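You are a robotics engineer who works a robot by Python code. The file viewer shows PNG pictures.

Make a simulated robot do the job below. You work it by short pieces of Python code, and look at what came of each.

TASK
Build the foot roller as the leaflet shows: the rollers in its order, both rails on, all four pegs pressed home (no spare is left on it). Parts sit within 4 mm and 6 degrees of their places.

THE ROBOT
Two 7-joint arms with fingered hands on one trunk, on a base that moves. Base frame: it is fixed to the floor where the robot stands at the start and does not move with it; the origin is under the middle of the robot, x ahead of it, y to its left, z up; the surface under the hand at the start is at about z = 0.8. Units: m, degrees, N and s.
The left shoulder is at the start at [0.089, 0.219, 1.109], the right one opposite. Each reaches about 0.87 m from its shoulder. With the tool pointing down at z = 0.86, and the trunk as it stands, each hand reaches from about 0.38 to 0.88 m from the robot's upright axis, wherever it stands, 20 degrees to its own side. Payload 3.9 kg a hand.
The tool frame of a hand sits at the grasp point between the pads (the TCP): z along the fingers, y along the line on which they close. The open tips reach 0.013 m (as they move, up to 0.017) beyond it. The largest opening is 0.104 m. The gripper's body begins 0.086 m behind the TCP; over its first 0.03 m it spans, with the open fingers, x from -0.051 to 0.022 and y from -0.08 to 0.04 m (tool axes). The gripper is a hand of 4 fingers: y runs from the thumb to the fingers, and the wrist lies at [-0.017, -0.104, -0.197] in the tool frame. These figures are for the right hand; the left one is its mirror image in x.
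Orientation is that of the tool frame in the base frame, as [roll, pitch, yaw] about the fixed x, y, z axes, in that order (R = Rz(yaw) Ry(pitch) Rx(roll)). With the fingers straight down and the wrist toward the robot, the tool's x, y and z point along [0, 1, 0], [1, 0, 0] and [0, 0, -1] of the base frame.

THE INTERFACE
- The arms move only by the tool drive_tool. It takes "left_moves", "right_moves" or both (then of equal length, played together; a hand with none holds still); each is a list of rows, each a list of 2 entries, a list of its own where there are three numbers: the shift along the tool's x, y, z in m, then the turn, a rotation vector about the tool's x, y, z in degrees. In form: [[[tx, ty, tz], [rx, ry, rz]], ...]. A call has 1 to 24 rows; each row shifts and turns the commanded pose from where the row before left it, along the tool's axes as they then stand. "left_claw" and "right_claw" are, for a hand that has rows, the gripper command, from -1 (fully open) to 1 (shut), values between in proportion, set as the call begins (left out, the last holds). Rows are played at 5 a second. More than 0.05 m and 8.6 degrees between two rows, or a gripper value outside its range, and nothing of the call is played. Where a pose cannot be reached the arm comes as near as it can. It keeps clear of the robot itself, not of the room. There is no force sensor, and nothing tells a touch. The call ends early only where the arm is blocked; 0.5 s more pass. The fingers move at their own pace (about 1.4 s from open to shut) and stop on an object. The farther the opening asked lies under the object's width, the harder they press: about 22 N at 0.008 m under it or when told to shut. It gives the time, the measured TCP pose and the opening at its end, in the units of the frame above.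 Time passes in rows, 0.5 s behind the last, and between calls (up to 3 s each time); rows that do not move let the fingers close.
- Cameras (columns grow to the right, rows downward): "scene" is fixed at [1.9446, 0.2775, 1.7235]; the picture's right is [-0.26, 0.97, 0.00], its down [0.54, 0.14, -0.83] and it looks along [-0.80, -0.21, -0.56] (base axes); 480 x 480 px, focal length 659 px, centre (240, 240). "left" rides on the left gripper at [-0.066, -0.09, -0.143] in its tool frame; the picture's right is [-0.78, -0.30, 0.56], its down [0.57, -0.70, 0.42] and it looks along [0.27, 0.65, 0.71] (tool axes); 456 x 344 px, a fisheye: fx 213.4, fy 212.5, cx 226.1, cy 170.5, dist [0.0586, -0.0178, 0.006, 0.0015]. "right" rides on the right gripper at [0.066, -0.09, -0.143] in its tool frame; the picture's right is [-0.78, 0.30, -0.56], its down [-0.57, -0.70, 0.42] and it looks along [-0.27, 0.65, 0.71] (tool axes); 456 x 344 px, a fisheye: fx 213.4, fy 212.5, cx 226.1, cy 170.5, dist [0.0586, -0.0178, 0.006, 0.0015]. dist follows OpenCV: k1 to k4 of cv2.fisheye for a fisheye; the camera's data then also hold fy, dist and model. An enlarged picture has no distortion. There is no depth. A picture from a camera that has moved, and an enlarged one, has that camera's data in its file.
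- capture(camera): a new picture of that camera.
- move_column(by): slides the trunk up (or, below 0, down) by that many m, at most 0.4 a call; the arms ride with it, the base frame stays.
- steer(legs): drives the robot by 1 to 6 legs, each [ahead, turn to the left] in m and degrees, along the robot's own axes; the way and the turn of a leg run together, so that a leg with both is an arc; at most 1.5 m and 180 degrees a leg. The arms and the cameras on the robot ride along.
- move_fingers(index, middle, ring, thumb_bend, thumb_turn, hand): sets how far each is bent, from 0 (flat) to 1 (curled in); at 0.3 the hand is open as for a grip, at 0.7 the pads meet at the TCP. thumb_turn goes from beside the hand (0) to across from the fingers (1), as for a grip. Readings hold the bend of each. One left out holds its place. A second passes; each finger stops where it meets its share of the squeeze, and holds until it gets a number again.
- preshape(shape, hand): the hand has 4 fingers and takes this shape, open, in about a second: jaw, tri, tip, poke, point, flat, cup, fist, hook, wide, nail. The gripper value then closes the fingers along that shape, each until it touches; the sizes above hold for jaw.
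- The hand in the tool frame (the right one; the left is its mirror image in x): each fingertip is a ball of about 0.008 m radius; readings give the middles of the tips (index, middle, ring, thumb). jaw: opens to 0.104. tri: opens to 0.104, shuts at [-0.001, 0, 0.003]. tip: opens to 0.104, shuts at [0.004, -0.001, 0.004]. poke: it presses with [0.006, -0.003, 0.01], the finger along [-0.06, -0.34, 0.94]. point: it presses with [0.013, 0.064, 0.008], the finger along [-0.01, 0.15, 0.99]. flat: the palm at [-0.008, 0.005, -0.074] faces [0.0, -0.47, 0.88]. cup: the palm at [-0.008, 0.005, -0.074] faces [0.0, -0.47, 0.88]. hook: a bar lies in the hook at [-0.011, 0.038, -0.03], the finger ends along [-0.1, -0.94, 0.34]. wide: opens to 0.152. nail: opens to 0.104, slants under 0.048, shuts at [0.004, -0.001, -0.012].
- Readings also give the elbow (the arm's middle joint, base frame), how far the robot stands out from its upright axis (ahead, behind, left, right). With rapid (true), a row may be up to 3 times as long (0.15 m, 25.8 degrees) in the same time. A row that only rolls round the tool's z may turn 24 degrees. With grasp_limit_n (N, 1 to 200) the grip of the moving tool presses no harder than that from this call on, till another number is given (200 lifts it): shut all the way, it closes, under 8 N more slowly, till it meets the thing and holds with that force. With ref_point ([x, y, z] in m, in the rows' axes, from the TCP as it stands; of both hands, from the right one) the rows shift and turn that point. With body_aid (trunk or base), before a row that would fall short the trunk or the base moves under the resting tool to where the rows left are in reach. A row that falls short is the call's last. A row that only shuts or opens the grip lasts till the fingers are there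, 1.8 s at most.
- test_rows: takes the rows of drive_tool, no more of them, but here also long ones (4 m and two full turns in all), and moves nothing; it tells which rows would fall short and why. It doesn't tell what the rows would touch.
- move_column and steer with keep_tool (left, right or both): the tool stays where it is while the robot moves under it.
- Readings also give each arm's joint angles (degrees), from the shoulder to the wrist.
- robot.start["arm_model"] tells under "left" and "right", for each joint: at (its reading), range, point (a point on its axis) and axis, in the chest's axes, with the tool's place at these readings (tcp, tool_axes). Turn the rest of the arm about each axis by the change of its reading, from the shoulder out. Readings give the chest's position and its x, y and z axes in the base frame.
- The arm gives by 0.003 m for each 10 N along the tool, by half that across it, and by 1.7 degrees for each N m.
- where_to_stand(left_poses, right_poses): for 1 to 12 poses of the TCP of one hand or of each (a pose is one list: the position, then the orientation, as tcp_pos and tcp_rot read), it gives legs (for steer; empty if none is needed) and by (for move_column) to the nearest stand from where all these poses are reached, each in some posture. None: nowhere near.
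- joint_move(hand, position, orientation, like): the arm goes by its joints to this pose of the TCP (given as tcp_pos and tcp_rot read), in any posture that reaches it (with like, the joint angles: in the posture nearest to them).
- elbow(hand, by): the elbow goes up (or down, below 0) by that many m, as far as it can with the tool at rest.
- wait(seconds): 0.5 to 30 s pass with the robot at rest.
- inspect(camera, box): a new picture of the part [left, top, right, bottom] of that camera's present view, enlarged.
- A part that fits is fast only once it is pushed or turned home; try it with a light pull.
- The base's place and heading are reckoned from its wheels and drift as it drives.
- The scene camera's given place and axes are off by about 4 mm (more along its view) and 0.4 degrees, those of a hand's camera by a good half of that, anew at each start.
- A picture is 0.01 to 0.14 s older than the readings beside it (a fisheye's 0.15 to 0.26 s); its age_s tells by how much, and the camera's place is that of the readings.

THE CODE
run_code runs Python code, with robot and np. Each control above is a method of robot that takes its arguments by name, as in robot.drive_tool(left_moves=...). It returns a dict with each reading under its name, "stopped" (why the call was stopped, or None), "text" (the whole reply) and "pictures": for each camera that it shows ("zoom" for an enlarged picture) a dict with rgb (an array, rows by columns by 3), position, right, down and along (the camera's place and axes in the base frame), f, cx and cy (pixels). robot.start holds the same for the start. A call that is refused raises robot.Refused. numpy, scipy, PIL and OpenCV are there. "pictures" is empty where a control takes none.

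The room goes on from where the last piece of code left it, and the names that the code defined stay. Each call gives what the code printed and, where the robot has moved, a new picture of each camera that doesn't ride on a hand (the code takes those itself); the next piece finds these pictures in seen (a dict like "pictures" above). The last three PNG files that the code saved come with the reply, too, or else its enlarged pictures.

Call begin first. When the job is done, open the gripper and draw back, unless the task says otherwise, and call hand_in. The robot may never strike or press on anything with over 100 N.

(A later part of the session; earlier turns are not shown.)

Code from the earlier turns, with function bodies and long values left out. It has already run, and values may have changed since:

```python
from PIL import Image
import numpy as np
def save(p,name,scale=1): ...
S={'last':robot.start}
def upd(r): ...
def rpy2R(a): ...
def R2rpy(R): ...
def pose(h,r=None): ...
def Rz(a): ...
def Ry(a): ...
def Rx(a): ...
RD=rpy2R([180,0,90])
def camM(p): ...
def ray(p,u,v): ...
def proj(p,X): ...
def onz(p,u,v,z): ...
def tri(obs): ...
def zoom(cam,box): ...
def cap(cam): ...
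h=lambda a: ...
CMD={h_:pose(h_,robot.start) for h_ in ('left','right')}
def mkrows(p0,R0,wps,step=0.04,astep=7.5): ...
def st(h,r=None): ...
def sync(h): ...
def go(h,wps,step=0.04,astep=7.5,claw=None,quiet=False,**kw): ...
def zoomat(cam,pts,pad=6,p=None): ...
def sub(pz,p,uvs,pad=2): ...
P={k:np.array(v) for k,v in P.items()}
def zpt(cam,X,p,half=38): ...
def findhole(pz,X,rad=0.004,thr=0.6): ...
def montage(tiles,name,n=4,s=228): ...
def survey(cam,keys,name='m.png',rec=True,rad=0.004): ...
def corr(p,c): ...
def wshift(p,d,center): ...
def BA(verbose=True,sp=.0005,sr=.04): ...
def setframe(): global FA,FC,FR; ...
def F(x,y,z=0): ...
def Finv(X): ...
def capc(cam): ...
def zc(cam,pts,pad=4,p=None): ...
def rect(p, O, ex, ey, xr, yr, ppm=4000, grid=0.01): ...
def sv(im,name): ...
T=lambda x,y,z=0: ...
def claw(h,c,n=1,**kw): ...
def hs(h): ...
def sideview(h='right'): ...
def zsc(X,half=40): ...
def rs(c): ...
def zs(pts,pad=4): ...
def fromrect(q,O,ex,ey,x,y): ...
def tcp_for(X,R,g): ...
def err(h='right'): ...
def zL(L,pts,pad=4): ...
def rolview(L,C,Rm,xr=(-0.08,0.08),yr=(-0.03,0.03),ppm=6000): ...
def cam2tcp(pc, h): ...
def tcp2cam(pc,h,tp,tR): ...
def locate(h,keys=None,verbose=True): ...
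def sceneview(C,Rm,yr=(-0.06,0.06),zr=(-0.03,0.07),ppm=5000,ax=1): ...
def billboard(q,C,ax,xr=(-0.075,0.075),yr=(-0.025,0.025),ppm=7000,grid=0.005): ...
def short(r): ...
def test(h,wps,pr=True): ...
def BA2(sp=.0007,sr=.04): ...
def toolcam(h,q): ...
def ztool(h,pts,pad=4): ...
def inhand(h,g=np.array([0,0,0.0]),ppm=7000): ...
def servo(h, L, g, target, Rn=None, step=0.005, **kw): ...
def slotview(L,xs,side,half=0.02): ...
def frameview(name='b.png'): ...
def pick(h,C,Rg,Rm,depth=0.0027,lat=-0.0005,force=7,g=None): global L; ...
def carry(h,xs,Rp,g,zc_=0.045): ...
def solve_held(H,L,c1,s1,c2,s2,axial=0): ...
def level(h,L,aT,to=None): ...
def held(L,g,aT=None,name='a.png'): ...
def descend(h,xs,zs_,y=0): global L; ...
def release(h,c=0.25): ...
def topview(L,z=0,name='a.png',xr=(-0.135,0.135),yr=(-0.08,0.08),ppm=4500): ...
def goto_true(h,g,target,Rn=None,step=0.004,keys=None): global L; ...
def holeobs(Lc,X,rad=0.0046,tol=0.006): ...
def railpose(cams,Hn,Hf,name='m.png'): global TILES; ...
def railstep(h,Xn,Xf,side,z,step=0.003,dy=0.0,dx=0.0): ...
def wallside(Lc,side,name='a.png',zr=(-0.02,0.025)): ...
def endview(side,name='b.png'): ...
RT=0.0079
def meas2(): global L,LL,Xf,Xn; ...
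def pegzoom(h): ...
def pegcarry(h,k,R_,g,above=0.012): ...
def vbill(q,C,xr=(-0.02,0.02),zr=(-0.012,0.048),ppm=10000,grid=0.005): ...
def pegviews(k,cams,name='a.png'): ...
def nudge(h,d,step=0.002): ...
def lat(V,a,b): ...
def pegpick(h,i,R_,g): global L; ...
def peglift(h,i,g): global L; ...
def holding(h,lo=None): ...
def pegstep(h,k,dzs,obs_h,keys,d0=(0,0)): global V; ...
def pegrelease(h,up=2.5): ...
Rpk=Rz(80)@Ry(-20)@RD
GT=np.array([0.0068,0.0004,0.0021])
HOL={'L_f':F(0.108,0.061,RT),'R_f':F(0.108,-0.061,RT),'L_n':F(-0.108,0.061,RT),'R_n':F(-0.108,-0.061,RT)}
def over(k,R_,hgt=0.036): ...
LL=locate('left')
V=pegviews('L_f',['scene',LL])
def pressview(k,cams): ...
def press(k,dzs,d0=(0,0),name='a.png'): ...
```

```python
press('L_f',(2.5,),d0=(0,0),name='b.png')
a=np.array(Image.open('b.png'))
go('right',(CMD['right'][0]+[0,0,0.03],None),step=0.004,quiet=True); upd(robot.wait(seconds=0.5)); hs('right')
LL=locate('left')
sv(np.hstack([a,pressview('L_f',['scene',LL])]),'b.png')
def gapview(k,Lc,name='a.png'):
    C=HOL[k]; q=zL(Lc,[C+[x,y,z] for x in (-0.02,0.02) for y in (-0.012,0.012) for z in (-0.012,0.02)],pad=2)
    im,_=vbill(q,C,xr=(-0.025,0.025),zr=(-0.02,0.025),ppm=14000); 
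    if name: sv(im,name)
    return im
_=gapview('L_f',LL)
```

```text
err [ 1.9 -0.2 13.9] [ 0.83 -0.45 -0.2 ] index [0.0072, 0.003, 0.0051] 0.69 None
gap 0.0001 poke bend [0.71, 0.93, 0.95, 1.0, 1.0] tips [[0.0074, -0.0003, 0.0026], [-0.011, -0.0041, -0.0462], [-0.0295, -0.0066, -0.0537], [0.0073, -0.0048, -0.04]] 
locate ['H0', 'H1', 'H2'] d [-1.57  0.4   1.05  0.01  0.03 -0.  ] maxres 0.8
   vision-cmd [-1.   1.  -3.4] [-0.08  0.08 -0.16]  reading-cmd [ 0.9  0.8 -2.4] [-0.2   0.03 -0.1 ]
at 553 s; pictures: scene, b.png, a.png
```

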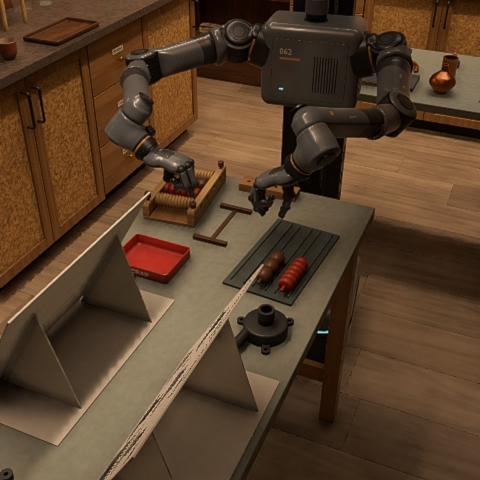

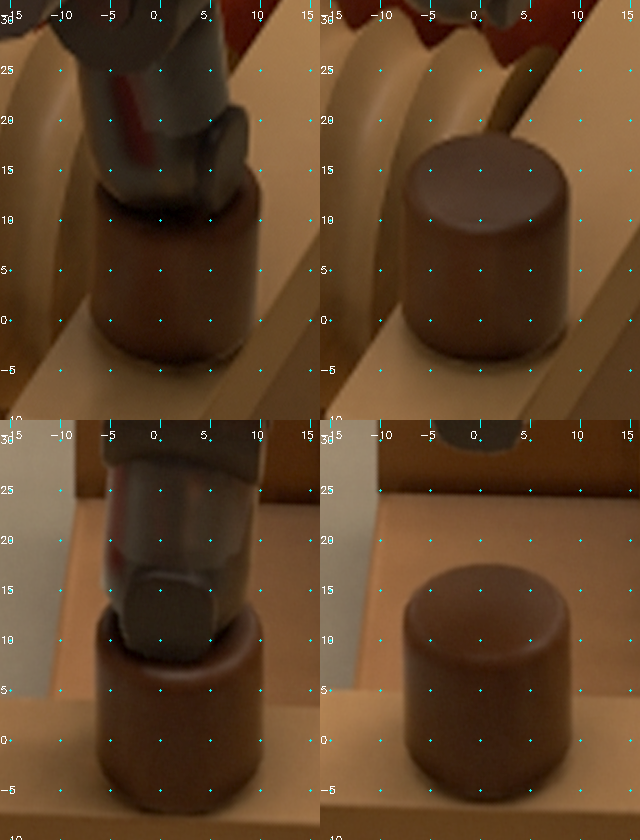

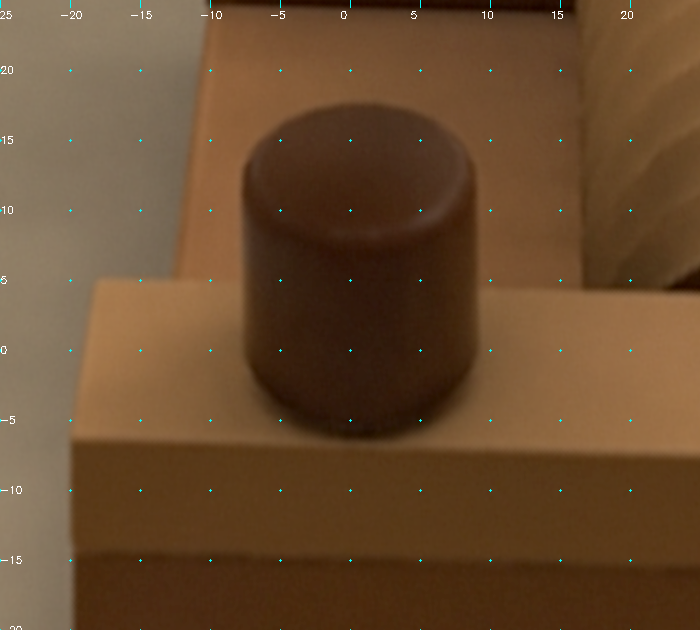

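```python
def over(k,R_,hgt=0.036):
    t=tcp_for(HOL[k]+[0,0,hgt],R_,GT)+R_[:,1]*np.array([1,1,0])*(-0.0015); e=np.array([0.0012,-0.0012,0.001])
    go('right',[([*CMD['right'][0][:2],max(CMD['right'][0][2],0.92)],None),(t-e+[0,0,0.035],R_)],step=0.02,astep=5,quiet=True)
    go('right',(t-e,R_),step=0.008,quiet=True); upd(robot.wait(seconds=0.5)); print(err('right'))
    p_,R2=pose('right'); print('tip by reading',(p_+R2@GT-HOL[k])*1000)
over('R_f',Rpk)
LL=locate('left'); P['R_f']=HOL['R_f']; V=pegviews('R_f',['scene',LL]); print([v[1] for v in V])
```

```text
(array([ 2.6, -0.9,  0.1]), array([ 0.3 , -0.05,  0.1 ]))
tip by reading [ 1.1956 -1.085  35.0962]
locate ['H0', 'H1', 'H2'] d [-1.54  0.47  1.05  0.01  0.03 -0.  ] maxres 0.8
   vision-cmd [-0.9  1.1 -3.6] [-0.08  0.08 -0.15]  reading-cmd [ 1.   0.8 -2.5] [-0.2   0.03 -0.1 ]
[array([-0.4061,  0.9138,  0.    ]), array([-0.9999,  0.0118,  0.    ])]
at 557 s; pictures: scene, a.png
```

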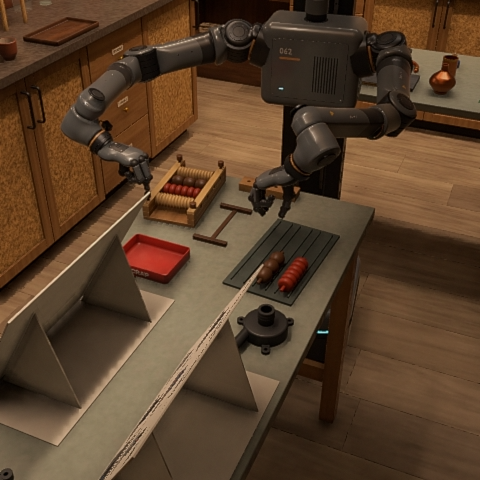

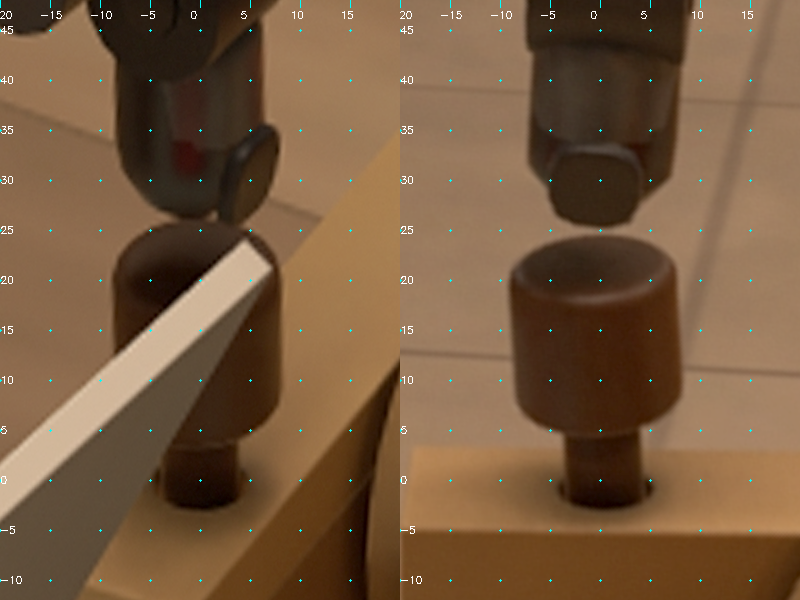

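```python
press('R_f',(10,7,4,3),d0=(-0.3,-0.5))
```

```text
err [ 2.  -0.5  4.2] [ 0.39 -0.07  0.1 ] index [0.0066, -0.0003, 0.0027] 0.71 None
err [ 2.4 -0.2  9.1] [ 0.69 -0.12  0.2 ] index [0.0074, 0.0003, 0.0038] 0.71 None
err [1.5 0.6 8.8] [ 0.69 -0.12  0.2 ] index [0.007, -0.001, 0.0021] 0.71 None
err [2.1 0.4 9.9] [ 0.69 -0.12  0.2 ] index [0.007, -0.001, 0.0021] 0.71 None
at 564 s; pictures: scene, a.png
```

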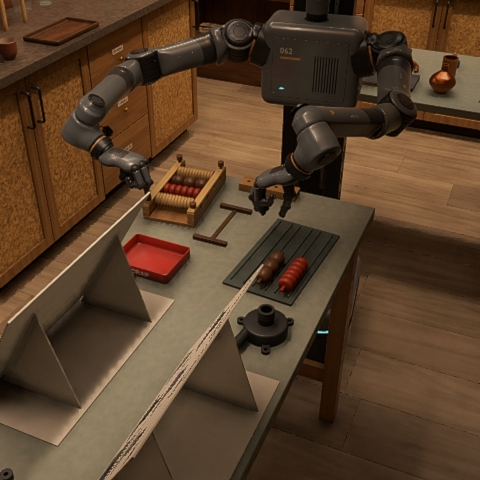

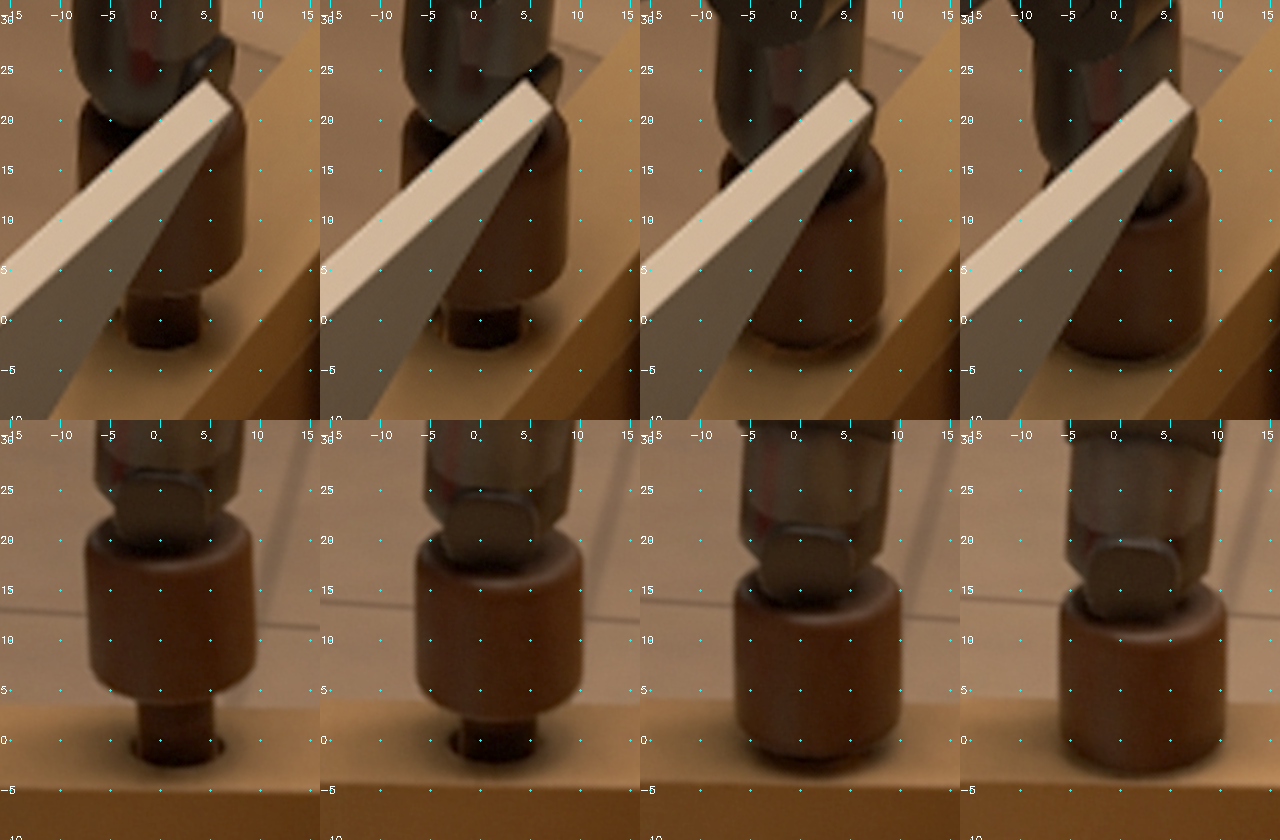

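```python
press('R_f',(3.5,),name='b.png')
a=np.array(Image.open('b.png'))
go('right',(CMD['right'][0]+[0,0,0.03],None),step=0.004,quiet=True); upd(robot.wait(seconds=0.5))
LL=locate('left')
sv(np.hstack([a,pressview('R_f',['scene',LL])]),'b.png')
over('R_n',Rpk)
LL=locate('left'); P['R_n']=HOL['R_n']; P['L_n']=HOL['L_n']; V=pegviews('R_n',['scene',LL]); print([v[1] for v in V])
```

```text
err [ 2.   0.4 13.3] [ 0.85 -0.35  0.2 ] index [0.0064, 0.0001, 0.0029] 0.71 None
locate ['H0', 'H1', 'H2'] d [-1.92  1.19  0.39  0.02  0.02 -0.01] maxres 0.9
   vision-cmd [-1.2  0.9 -3.3] [-0.11  0.01 -0.18]  reading-cmd [-0.3  2.1 -3.1] [-0.1   0.02 -0.3 ]
(array([4. , 0.2, 0.3]), array([ 0.3 , -0.05,  0.  ]))
tip by reading [ 2.5977 -0.01   35.2962]
locate ['H0', 'H1', 'H2'] d [-2.12  1.12  0.5   0.02  0.02 -0.01] maxres 0.9
   vision-cmd [-1.4  0.9 -3.3] [-0.12  0.   -0.17]  reading-cmd [-0.2  2.2 -3.2] [-0.1   0.02 -0.3 ]
[array([-0.3525,  0.9358,  0.    ]), array([-0.889 ,  0.4579,  0.    ])]
at 574 s; pictures: scene, b.png, a.png
```

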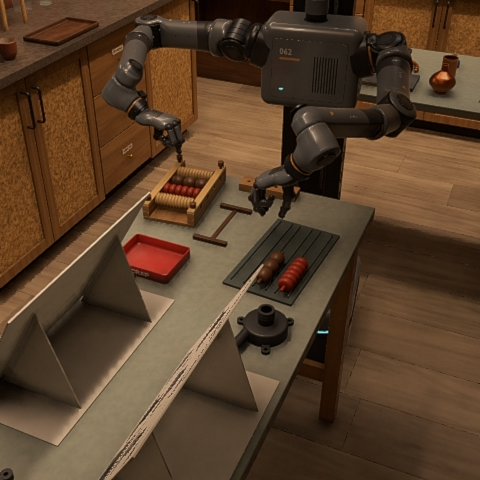

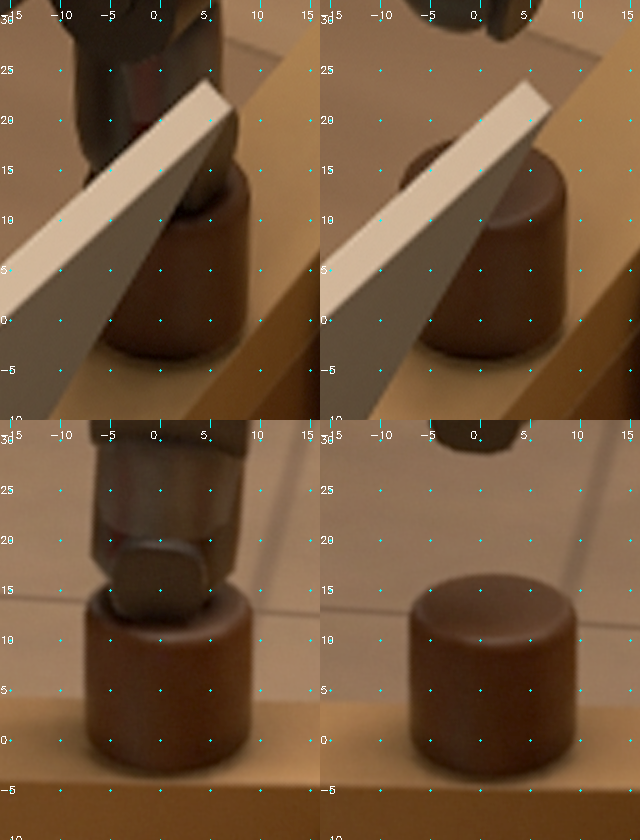

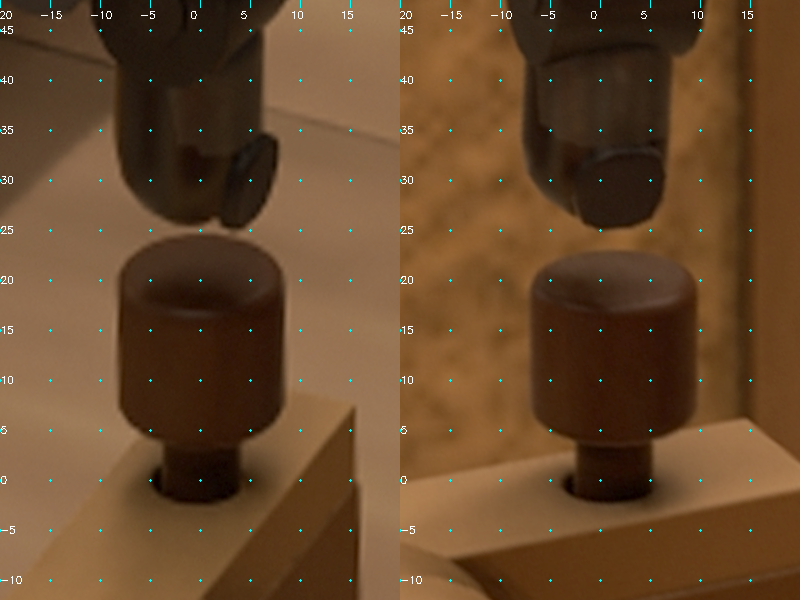

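```python
nudge('right',[-1.5,-0.5,0])
press('R_n',(11,7,4,3),d0=(0,-0.3))
```

```text
err [ 3.5 -0.3  4.2] [ 0.49 -0.09  0.  ] index [0.0072, 0.0007, 0.0035] 0.71 None
err [ 3.1 -0.9  5.7] [ 0.61 -0.01 -0.1 ] index [0.0061, -0.0001, 0.0032] 0.71 None
err [ 4.1 -0.1  8.9] [ 0.71 -0.02 -0.1 ] index [0.0061, -0.0001, 0.0032] 0.71 None
err [ 4.3  0.2 12.2] [ 0.81 -0.04 -0.1 ] index [0.0061, -0.0001, 0.0032] 0.71 None
at 582 s; pictures: scene, a.png
```

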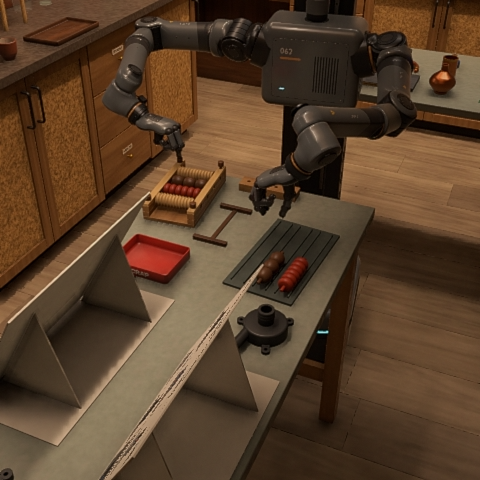

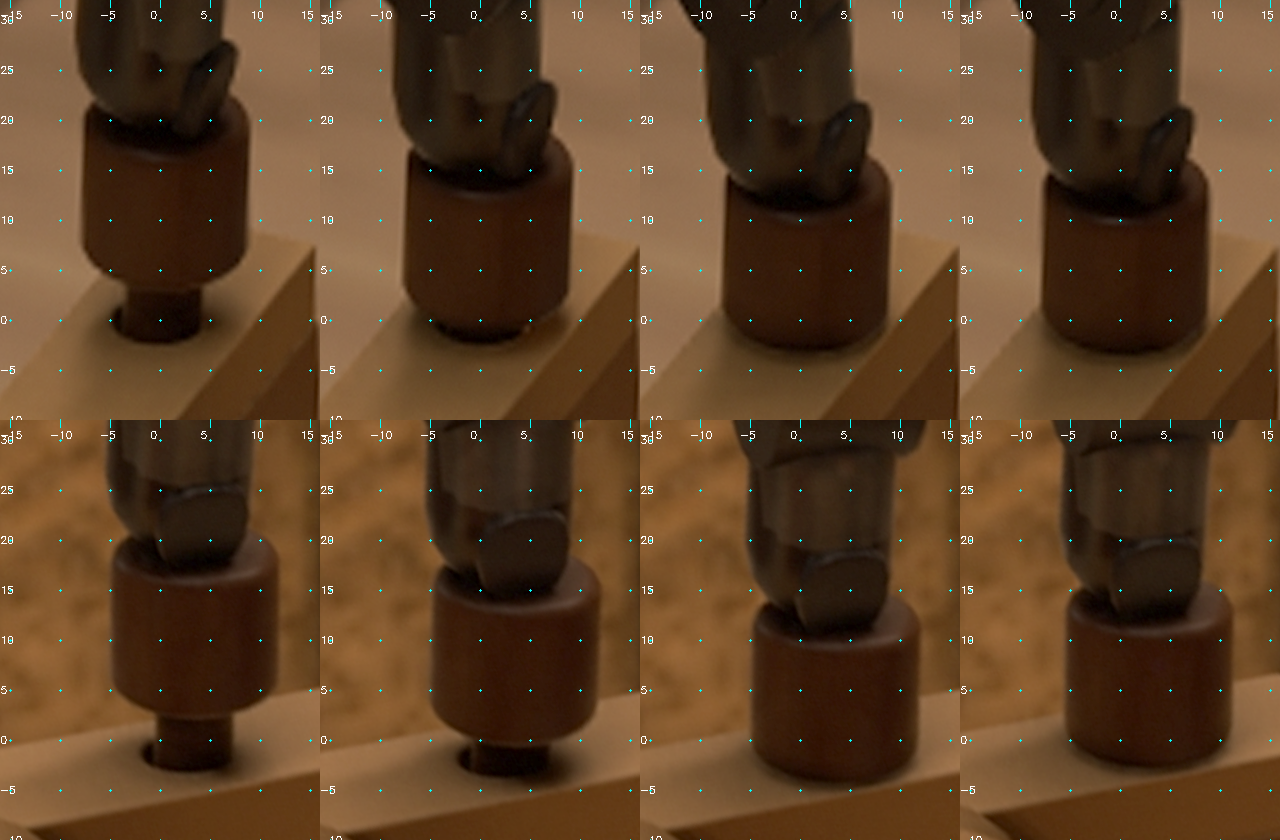

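```python
print(CMD['right'])
r=go('right',(CMD['right'][0]+np.array([0,0,0.03]),None),step=0.004)
print(CMD['right'])
```

```text
(array([ 0.3928, -0.3101,  0.864 ]), array([[-0.9848,  0.1632,  0.0594],
       [ 0.1736,  0.9254,  0.3368],
       [ 0.    ,  0.342 , -0.9397]]))
right t 583.7 pos [0.3959, -0.3107, 0.8943] rot [159.7, 0.0, 170.0] gap 0.0001 | J [-28.3, 85.0, 25.5, 116.8, 141.5, -67.8, -75.0] elb [0.0362, -0.5125, 1.0976] stop: None
   err mm [ 3.1408 -0.6313  0.2905] deg [ 0.2954 -0.0521  0.    ]
(array([ 0.3928, -0.3101,  0.894 ]), array([[-0.9848,  0.1632,  0.0594],
       [ 0.1736,  0.9254,  0.3368],
       [ 0.    ,  0.342 , -0.9397]]))
at 584 s; pictures: scene
```

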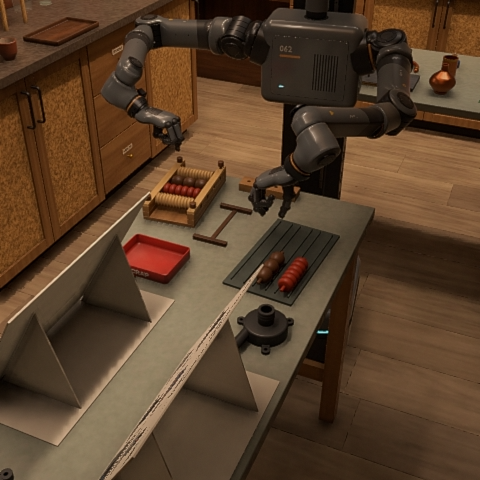

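```python
over('L_n',Rpk)
LL=locate('left')
V=pegviews('L_n',['scene',LL])
print(HOL['L_n'],P['L_n'])
```

```text
(array([3. , 0.1, 0.8]), array([ 0.3 , -0.05,  0.  ]))
tip by reading [ 1.5244 -0.096  35.7962]
locate ['H0', 'H1', 'H2'] d [-0.6   0.15  0.77  0.01  0.02  0.01] maxres 0.9
   vision-cmd [-0.8  0.9 -3.3] [-0.04  0.08 -0.23]  reading-cmd [-0.6 -0.  -1.7] [-0.08  0.12 -0.2 ]
[ 0.3945 -0.1849  0.8522] [ 0.3945 -0.1849  0.8522]
at 588 s; pictures: scene, a.png
```

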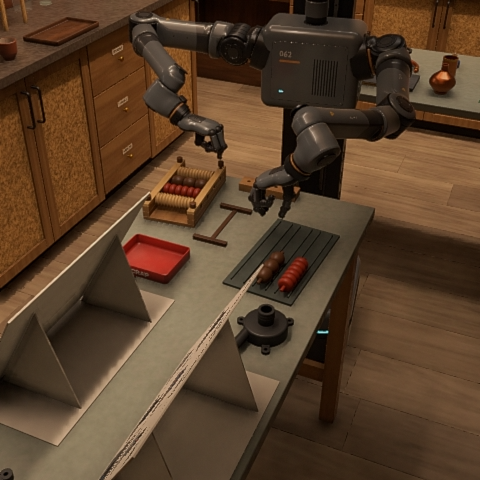

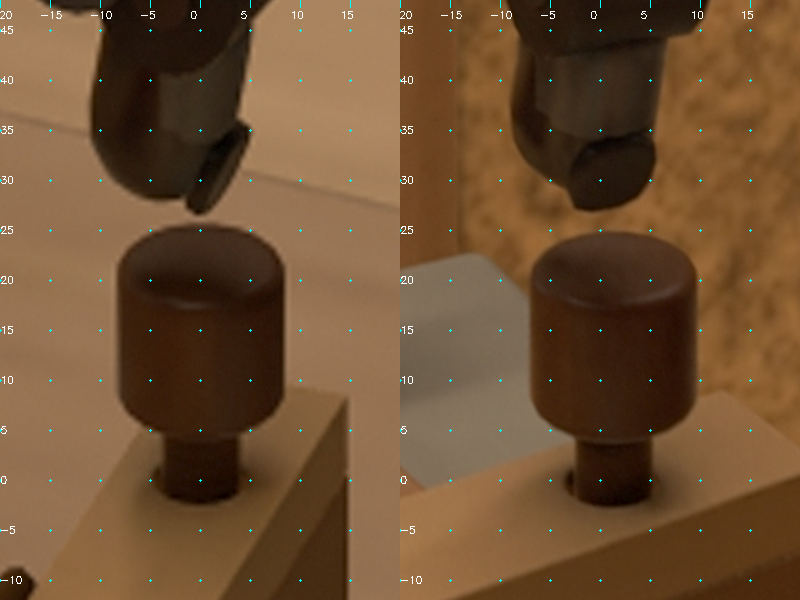

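```python
A=np.array([V[0][1][:2],V[1][1][:2]]); print(A)
d=np.linalg.solve(A,[-3.0,-2.3]); print(d)
nudge('right',[0,1.5,0])
V=pegviews('L_n',['scene',LL])
```

```text
[[-0.2866  0.9581]
 [-0.8168  0.5769]]
[ 0.7662 -2.9022]
at 589 s; pictures: scene, a.png
```

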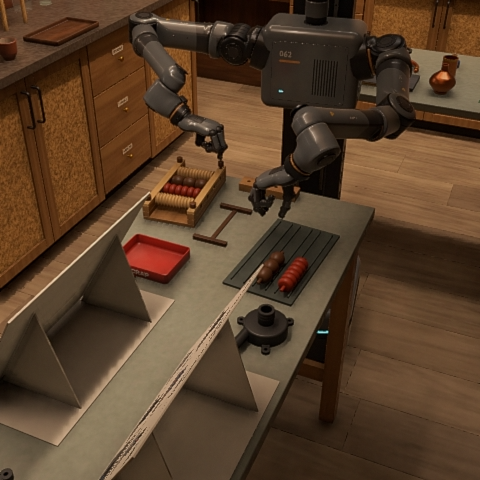

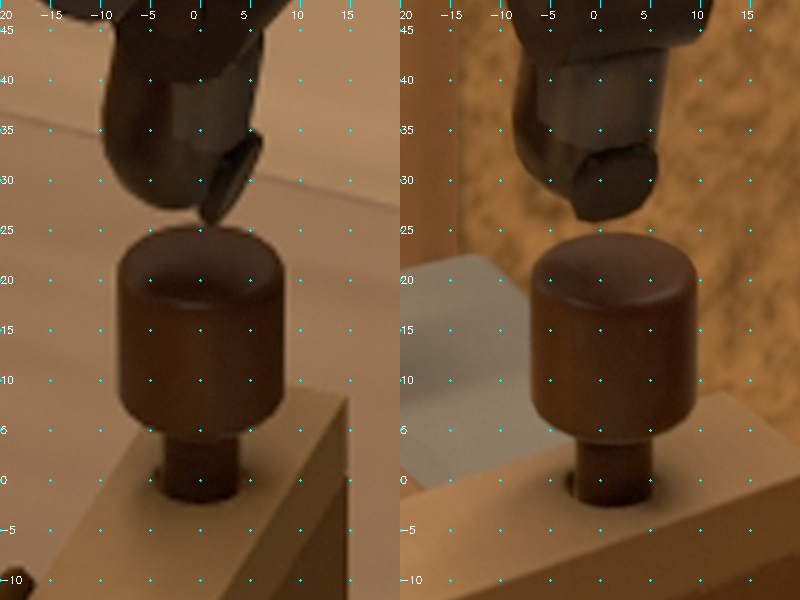

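```python
nudge('right',[-1.3,0.2,0])
press('L_n',(10,7,4,3))
```

```text
err [ 3.5 -0.2  3.1] [ 0.39 -0.07  0.  ] index [0.0074, 0.0005, 0.0027] 0.71 None
err [ 3.7 -0.5  8.4] [ 0.69 -0.12  0.  ] index [0.007, 0.0024, 0.0039] 0.71 None
err [ 1.8  1.8 12.6] [ 0.9  -0.06 -0.1 ] index [0.0072, 0.0002, 0.0024] 0.71 None
err [ 3.8  0.3 10. ] [ 0.69 -0.12  0.  ] index [0.0072, -0.0019, 0.003] 0.71 None
at 597 s; pictures: scene, a.png
```

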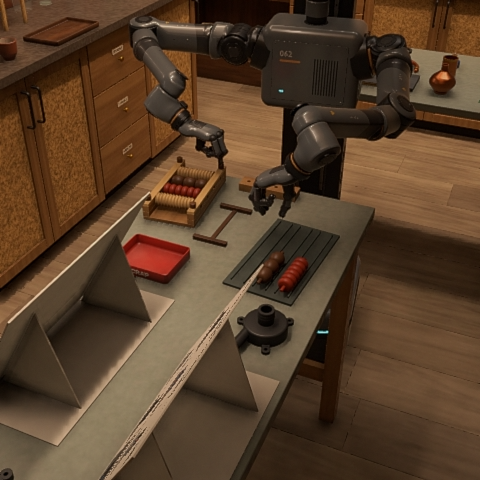

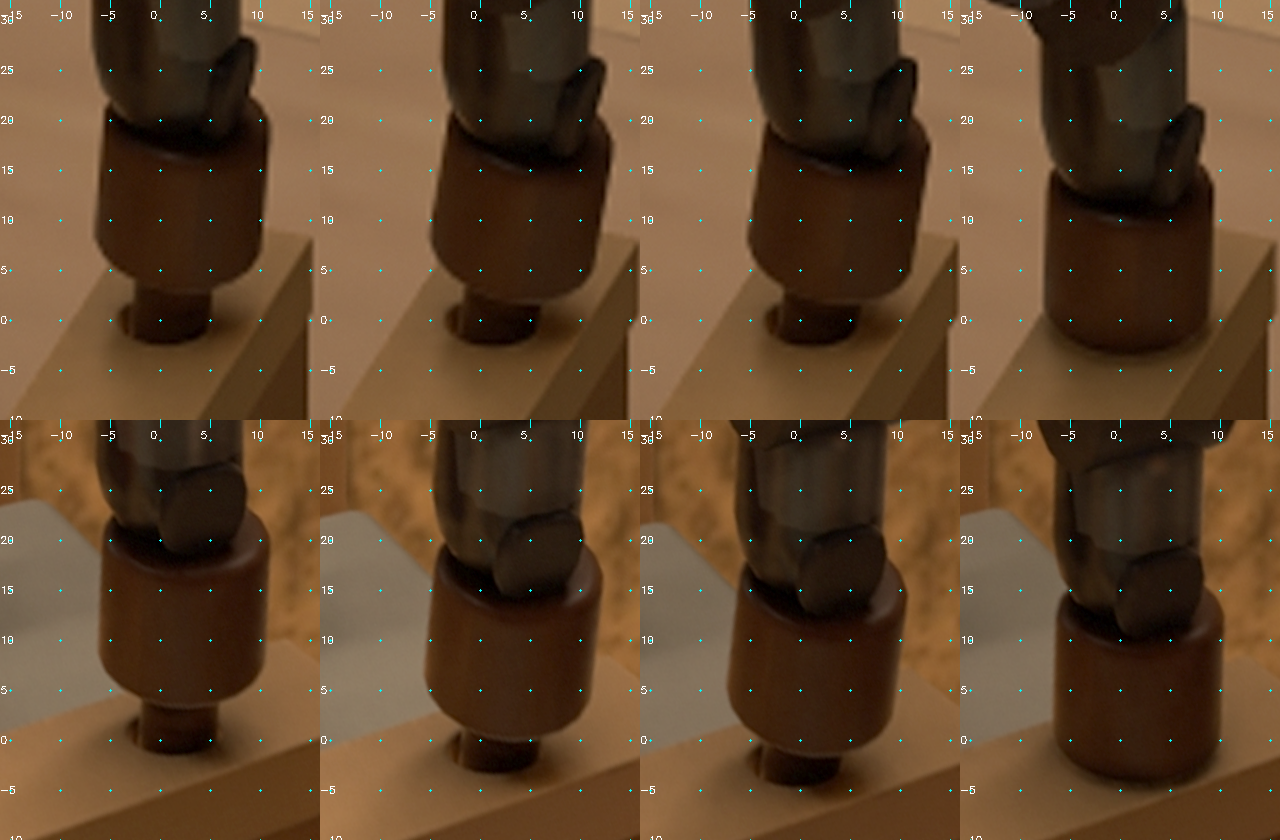

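```python
press('L_n',(2,1.5))
```

```text
err [ 2.3  0.2 13.8] [ 0.79 -0.14 -0.1 ] index [0.0071, -0.0013, 0.0031] 0.72 None
err [ 2.3  0.3 15.2] [ 0.87 -0.26 -0.2 ] index [0.0069, -0.0024, 0.0028] 0.72 None
at 599 s; pictures: scene, a.png
```

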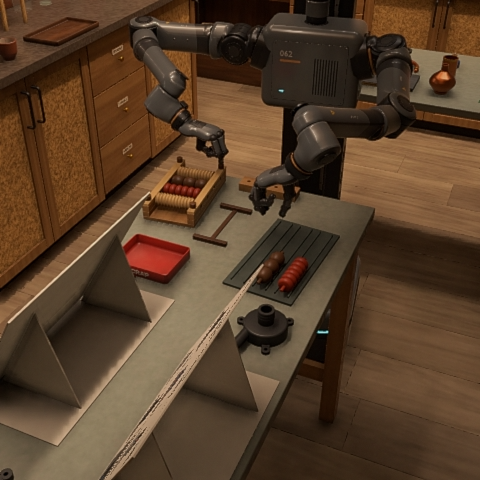

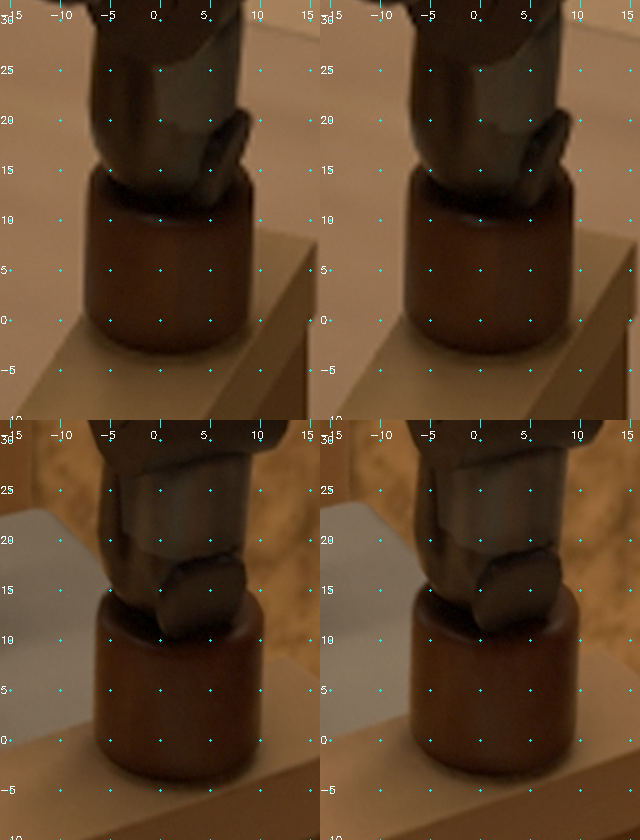

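```python
go('right',(CMD['right'][0]+np.array([0,0,0.03]),None),step=0.004,quiet=True)
go('right',(CMD['right'][0]+np.array([0,0,0.05]),None),step=0.015)
upd(robot.wait(seconds=0.5))
LL=locate('left')
sv(np.hstack([pressview(k,['scene',LL]) for k in ('L_f','R_f','L_n','R_n')]),'a.png')
frameview('b.png')
```

```text
right t 602.1 pos [0.4005, -0.187, 0.9421] rot [159.7, -0.1, 170.0] gap 0.0001 | J [-14.9, 93.4, 21.2, 132.3, 141.5, -52.2, -55.6] elb [0.0771, -0.5101, 1.1173] stop: None
   err mm [ 2.2675 -1.3173  0.5905] deg [ 0.3128  0.0464 -0.0003]
locate ['H0', 'H1', 'H2'] d [-1.06  0.04  1.    0.01  0.02  0.01] maxres 1.0
   vision-cmd [-1.   0.9 -2.7] [-0.11 -0.05 -0.22]  reading-cmd [-1.  -1.2 -3.2] [-0.1   0.02 -0.2 ]
at 603 s; pictures: scene, a.png, b.png
```

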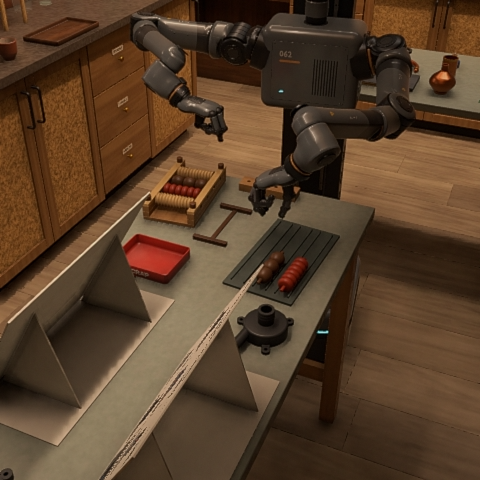

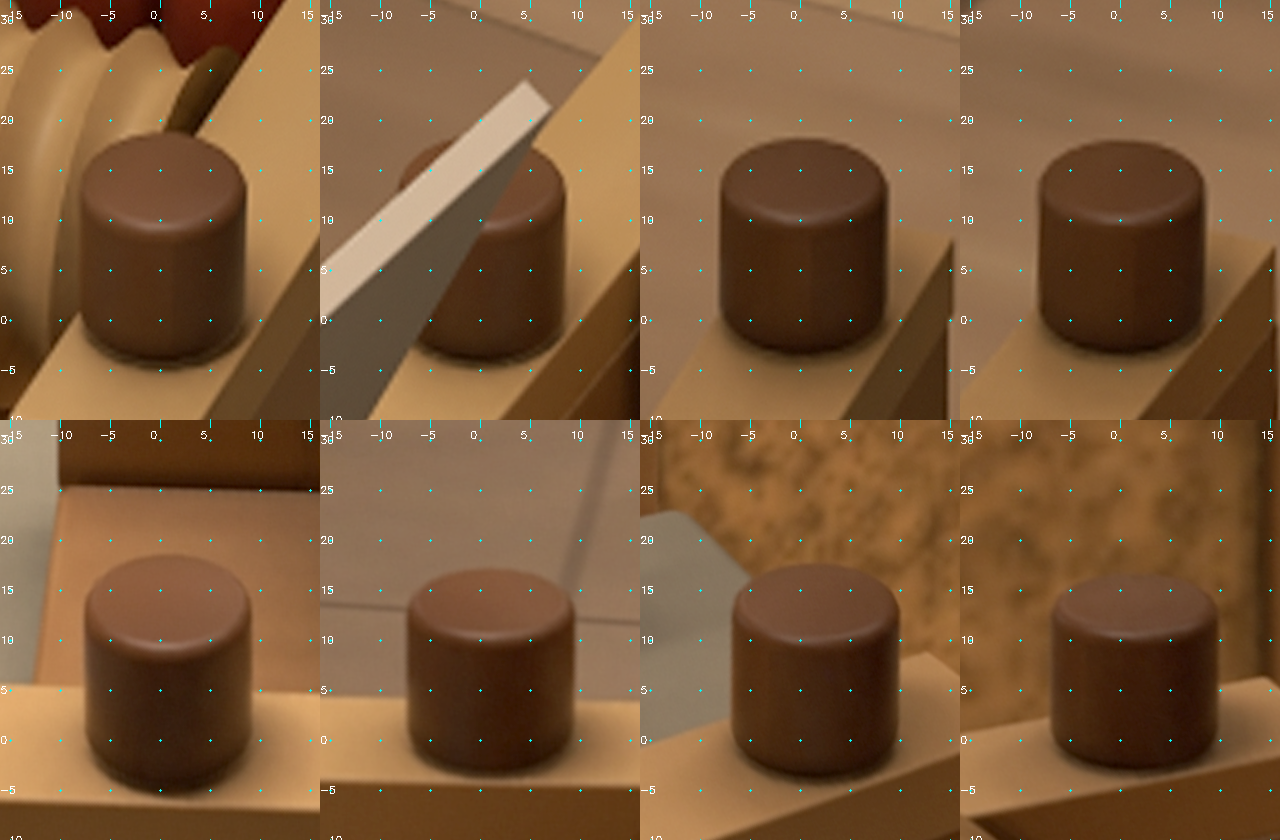

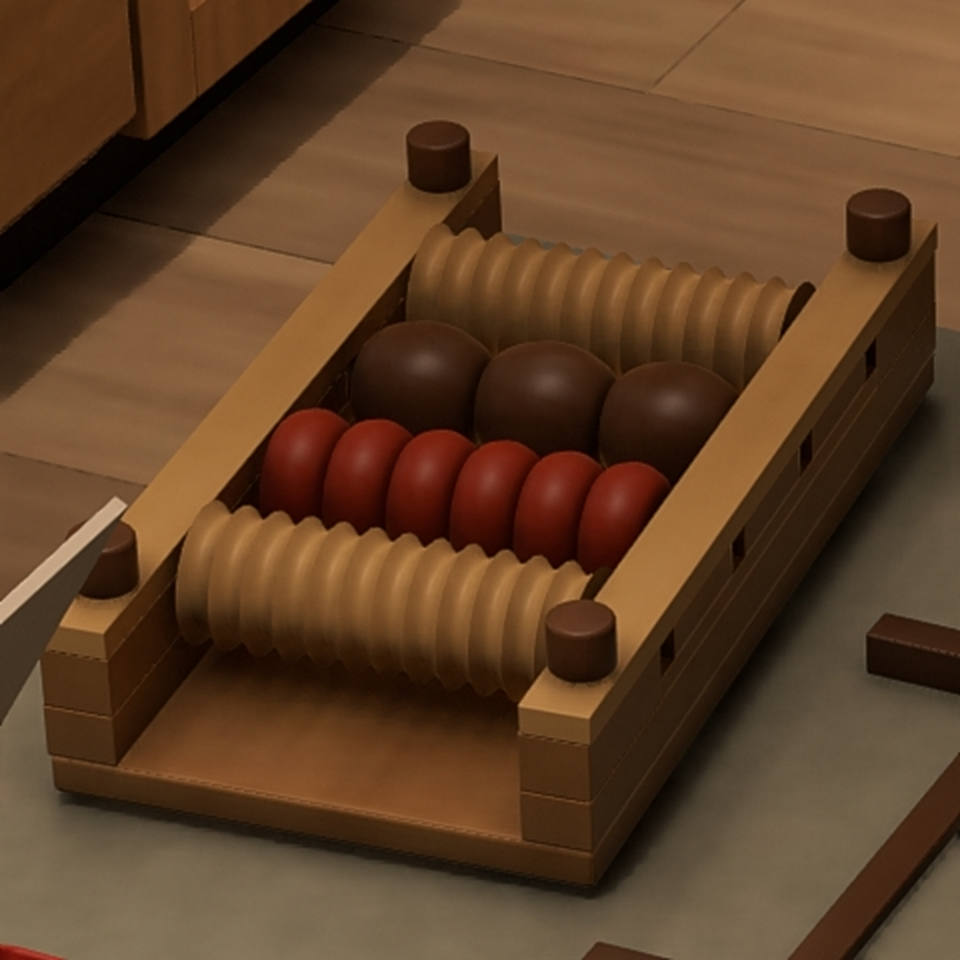

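```python
print(CMD['left'][0],CMD['right'][0])
go('right',[([0.42,-0.25,1.02],None)],step=0.02,astep=5)
go('right',[([0.50,-0.30,1.05],Rz(10)@RD)],step=0.02,astep=5)
r=robot.preshape(shape='jaw',hand='right'); upd(r)
go('left',[([0.66,0.02,1.02],None)],step=0.02,astep=5)
c=robot.capture(camera='right')
from PIL import Image
Image.fromarray(c['pictures']['right']['rgb']).resize((912,688)).save('a.png')
```

```text
[0.66 0.02 0.91] [ 0.3982 -0.1857  0.9415]
right t 604.3 pos [0.4236, -0.2512, 1.0208] rot [159.6, -0.1, 170.0] gap 0.0001 | J [-11.4, 90.4, 30.0, 119.8, 145.4, -69.5, -53.7] elb [0.0822, -0.5108, 1.1094] stop: None
   err mm [ 3.6 -1.2  0.8] deg [ 0.4113  0.029  -0.0003]
right t 607.8 pos [0.5018, -0.3015, 1.0517] rot [179.7, -0.2, 100.2] gap 0.0001 | J [-27.7, 107.7, 45.9, 127.2, 94.4, -61.4, 35.6] elb [0.089, -0.4959, 1.1958] stop: None
   err mm [ 1.8 -1.5  1.7] deg [ 0.2495 -0.2603  0.1995]
left t 610.5 pos [0.6598, 0.02, 1.0152] rot [179.8, 0.0, -10.3] gap 0.0246 | J [83.0, 24.6, -34.2, 51.8, 94.6, -97.0, -56.1] elb [0.377, 0.2401, 1.1059] stop: None
   err mm [-0.2  0.  -4.8] deg [-0.1969  0.0352 -0.3   ]
at 610 s; pictures: scene, a.png
```

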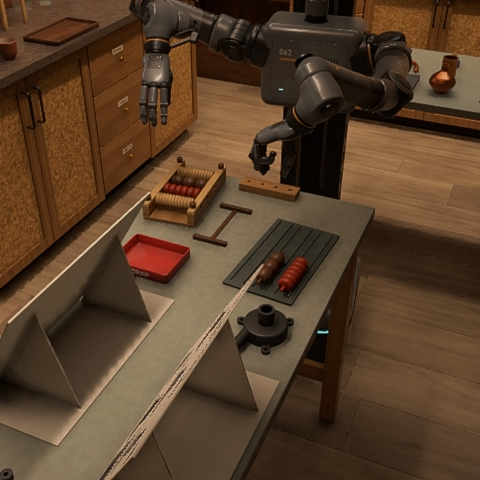

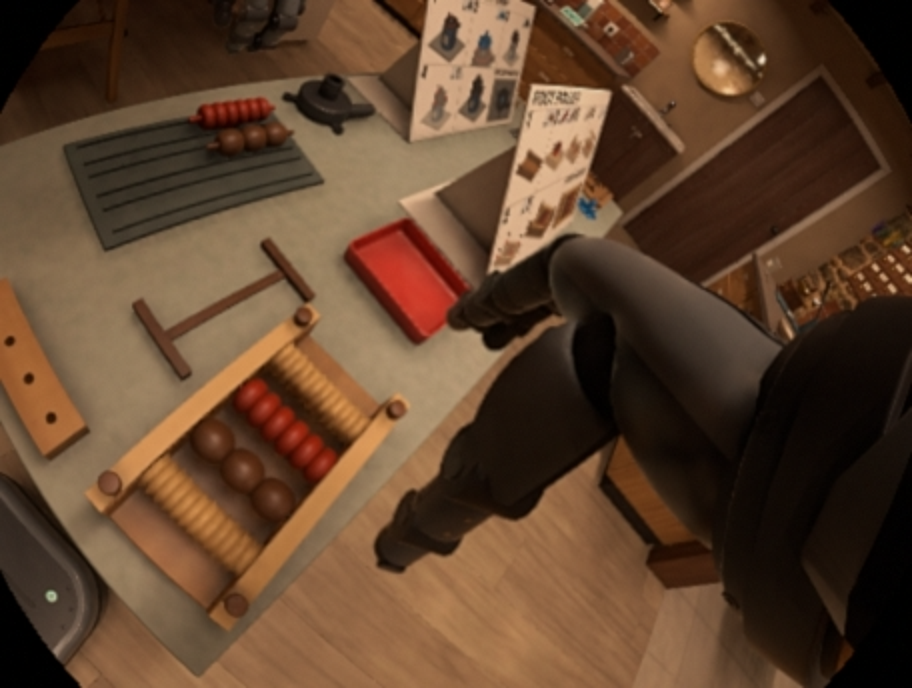

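```python
go('right',[([0.52,-0.52,1.03],Rz(20)@RD)],step=0.02,astep=5)
upd(robot.wait(seconds=0.5))
c=robot.capture(camera='right')
Image.fromarray(c['pictures']['right']['rgb']).resize((912,688)).save('a.png')
```

```text
right t 613.5 pos [0.5224, -0.5218, 1.0316] rot [179.7, -0.3, 109.6] gap 0.103 | J [-30.4, 107.1, 38.7, 89.7, 119.4, -62.7, -19.6] elb [0.0887, -0.4949, 1.182] stop: None
   err mm [ 2.4 -1.8  1.6] deg [ 0.3839 -0.1806 -0.4008]
at 614 s; pictures: scene, a.png
```

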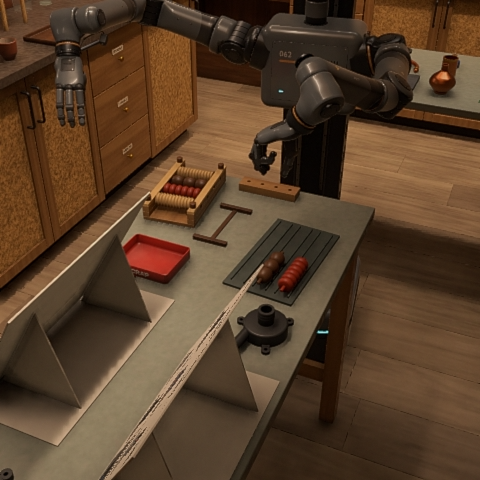

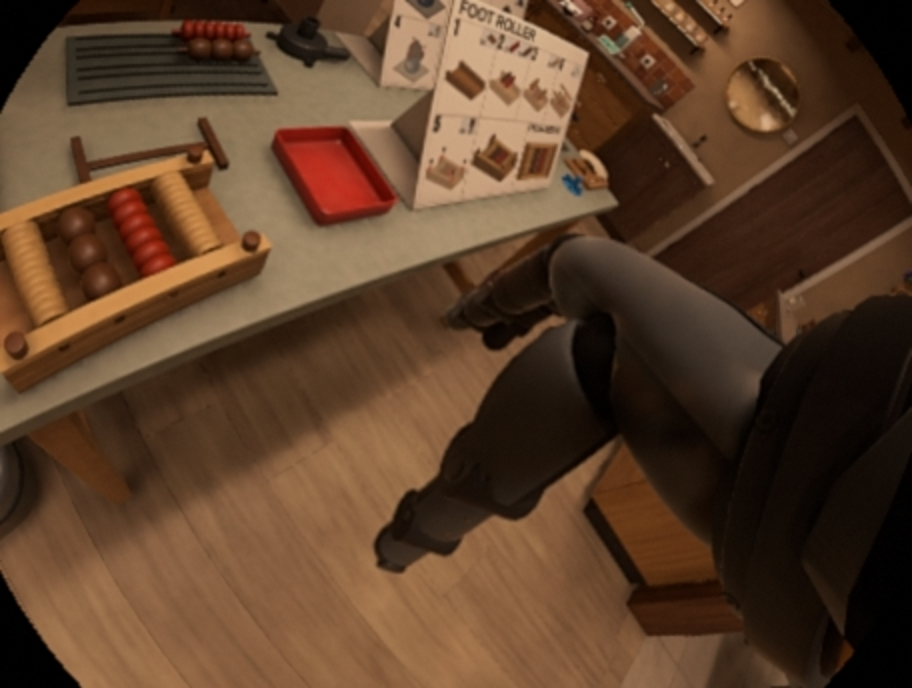

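```python
z=robot.inspect(camera='right',box=[200,0,300,108])
Image.fromarray(z['pictures']['zoom']['rgb']).resize((1000,1000),Image.LANCZOS).save('a.png')
z=robot.inspect(camera='right',box=[228,55,286,100])
im=Image.fromarray(z['pictures']['zoom']['rgb']); im.resize((im.width*2,im.height*2),Image.LANCZOS).save('b.png')
z=robot.inspect(camera='right',box=[0,60,145,200])
im=Image.fromarray(z['pictures']['zoom']['rgb']); im.resize((im.width*2,im.height*2),Image.LANCZOS).save('c.png')
```

```text
at 614 s; pictures: a.png, b.png, c.png
```

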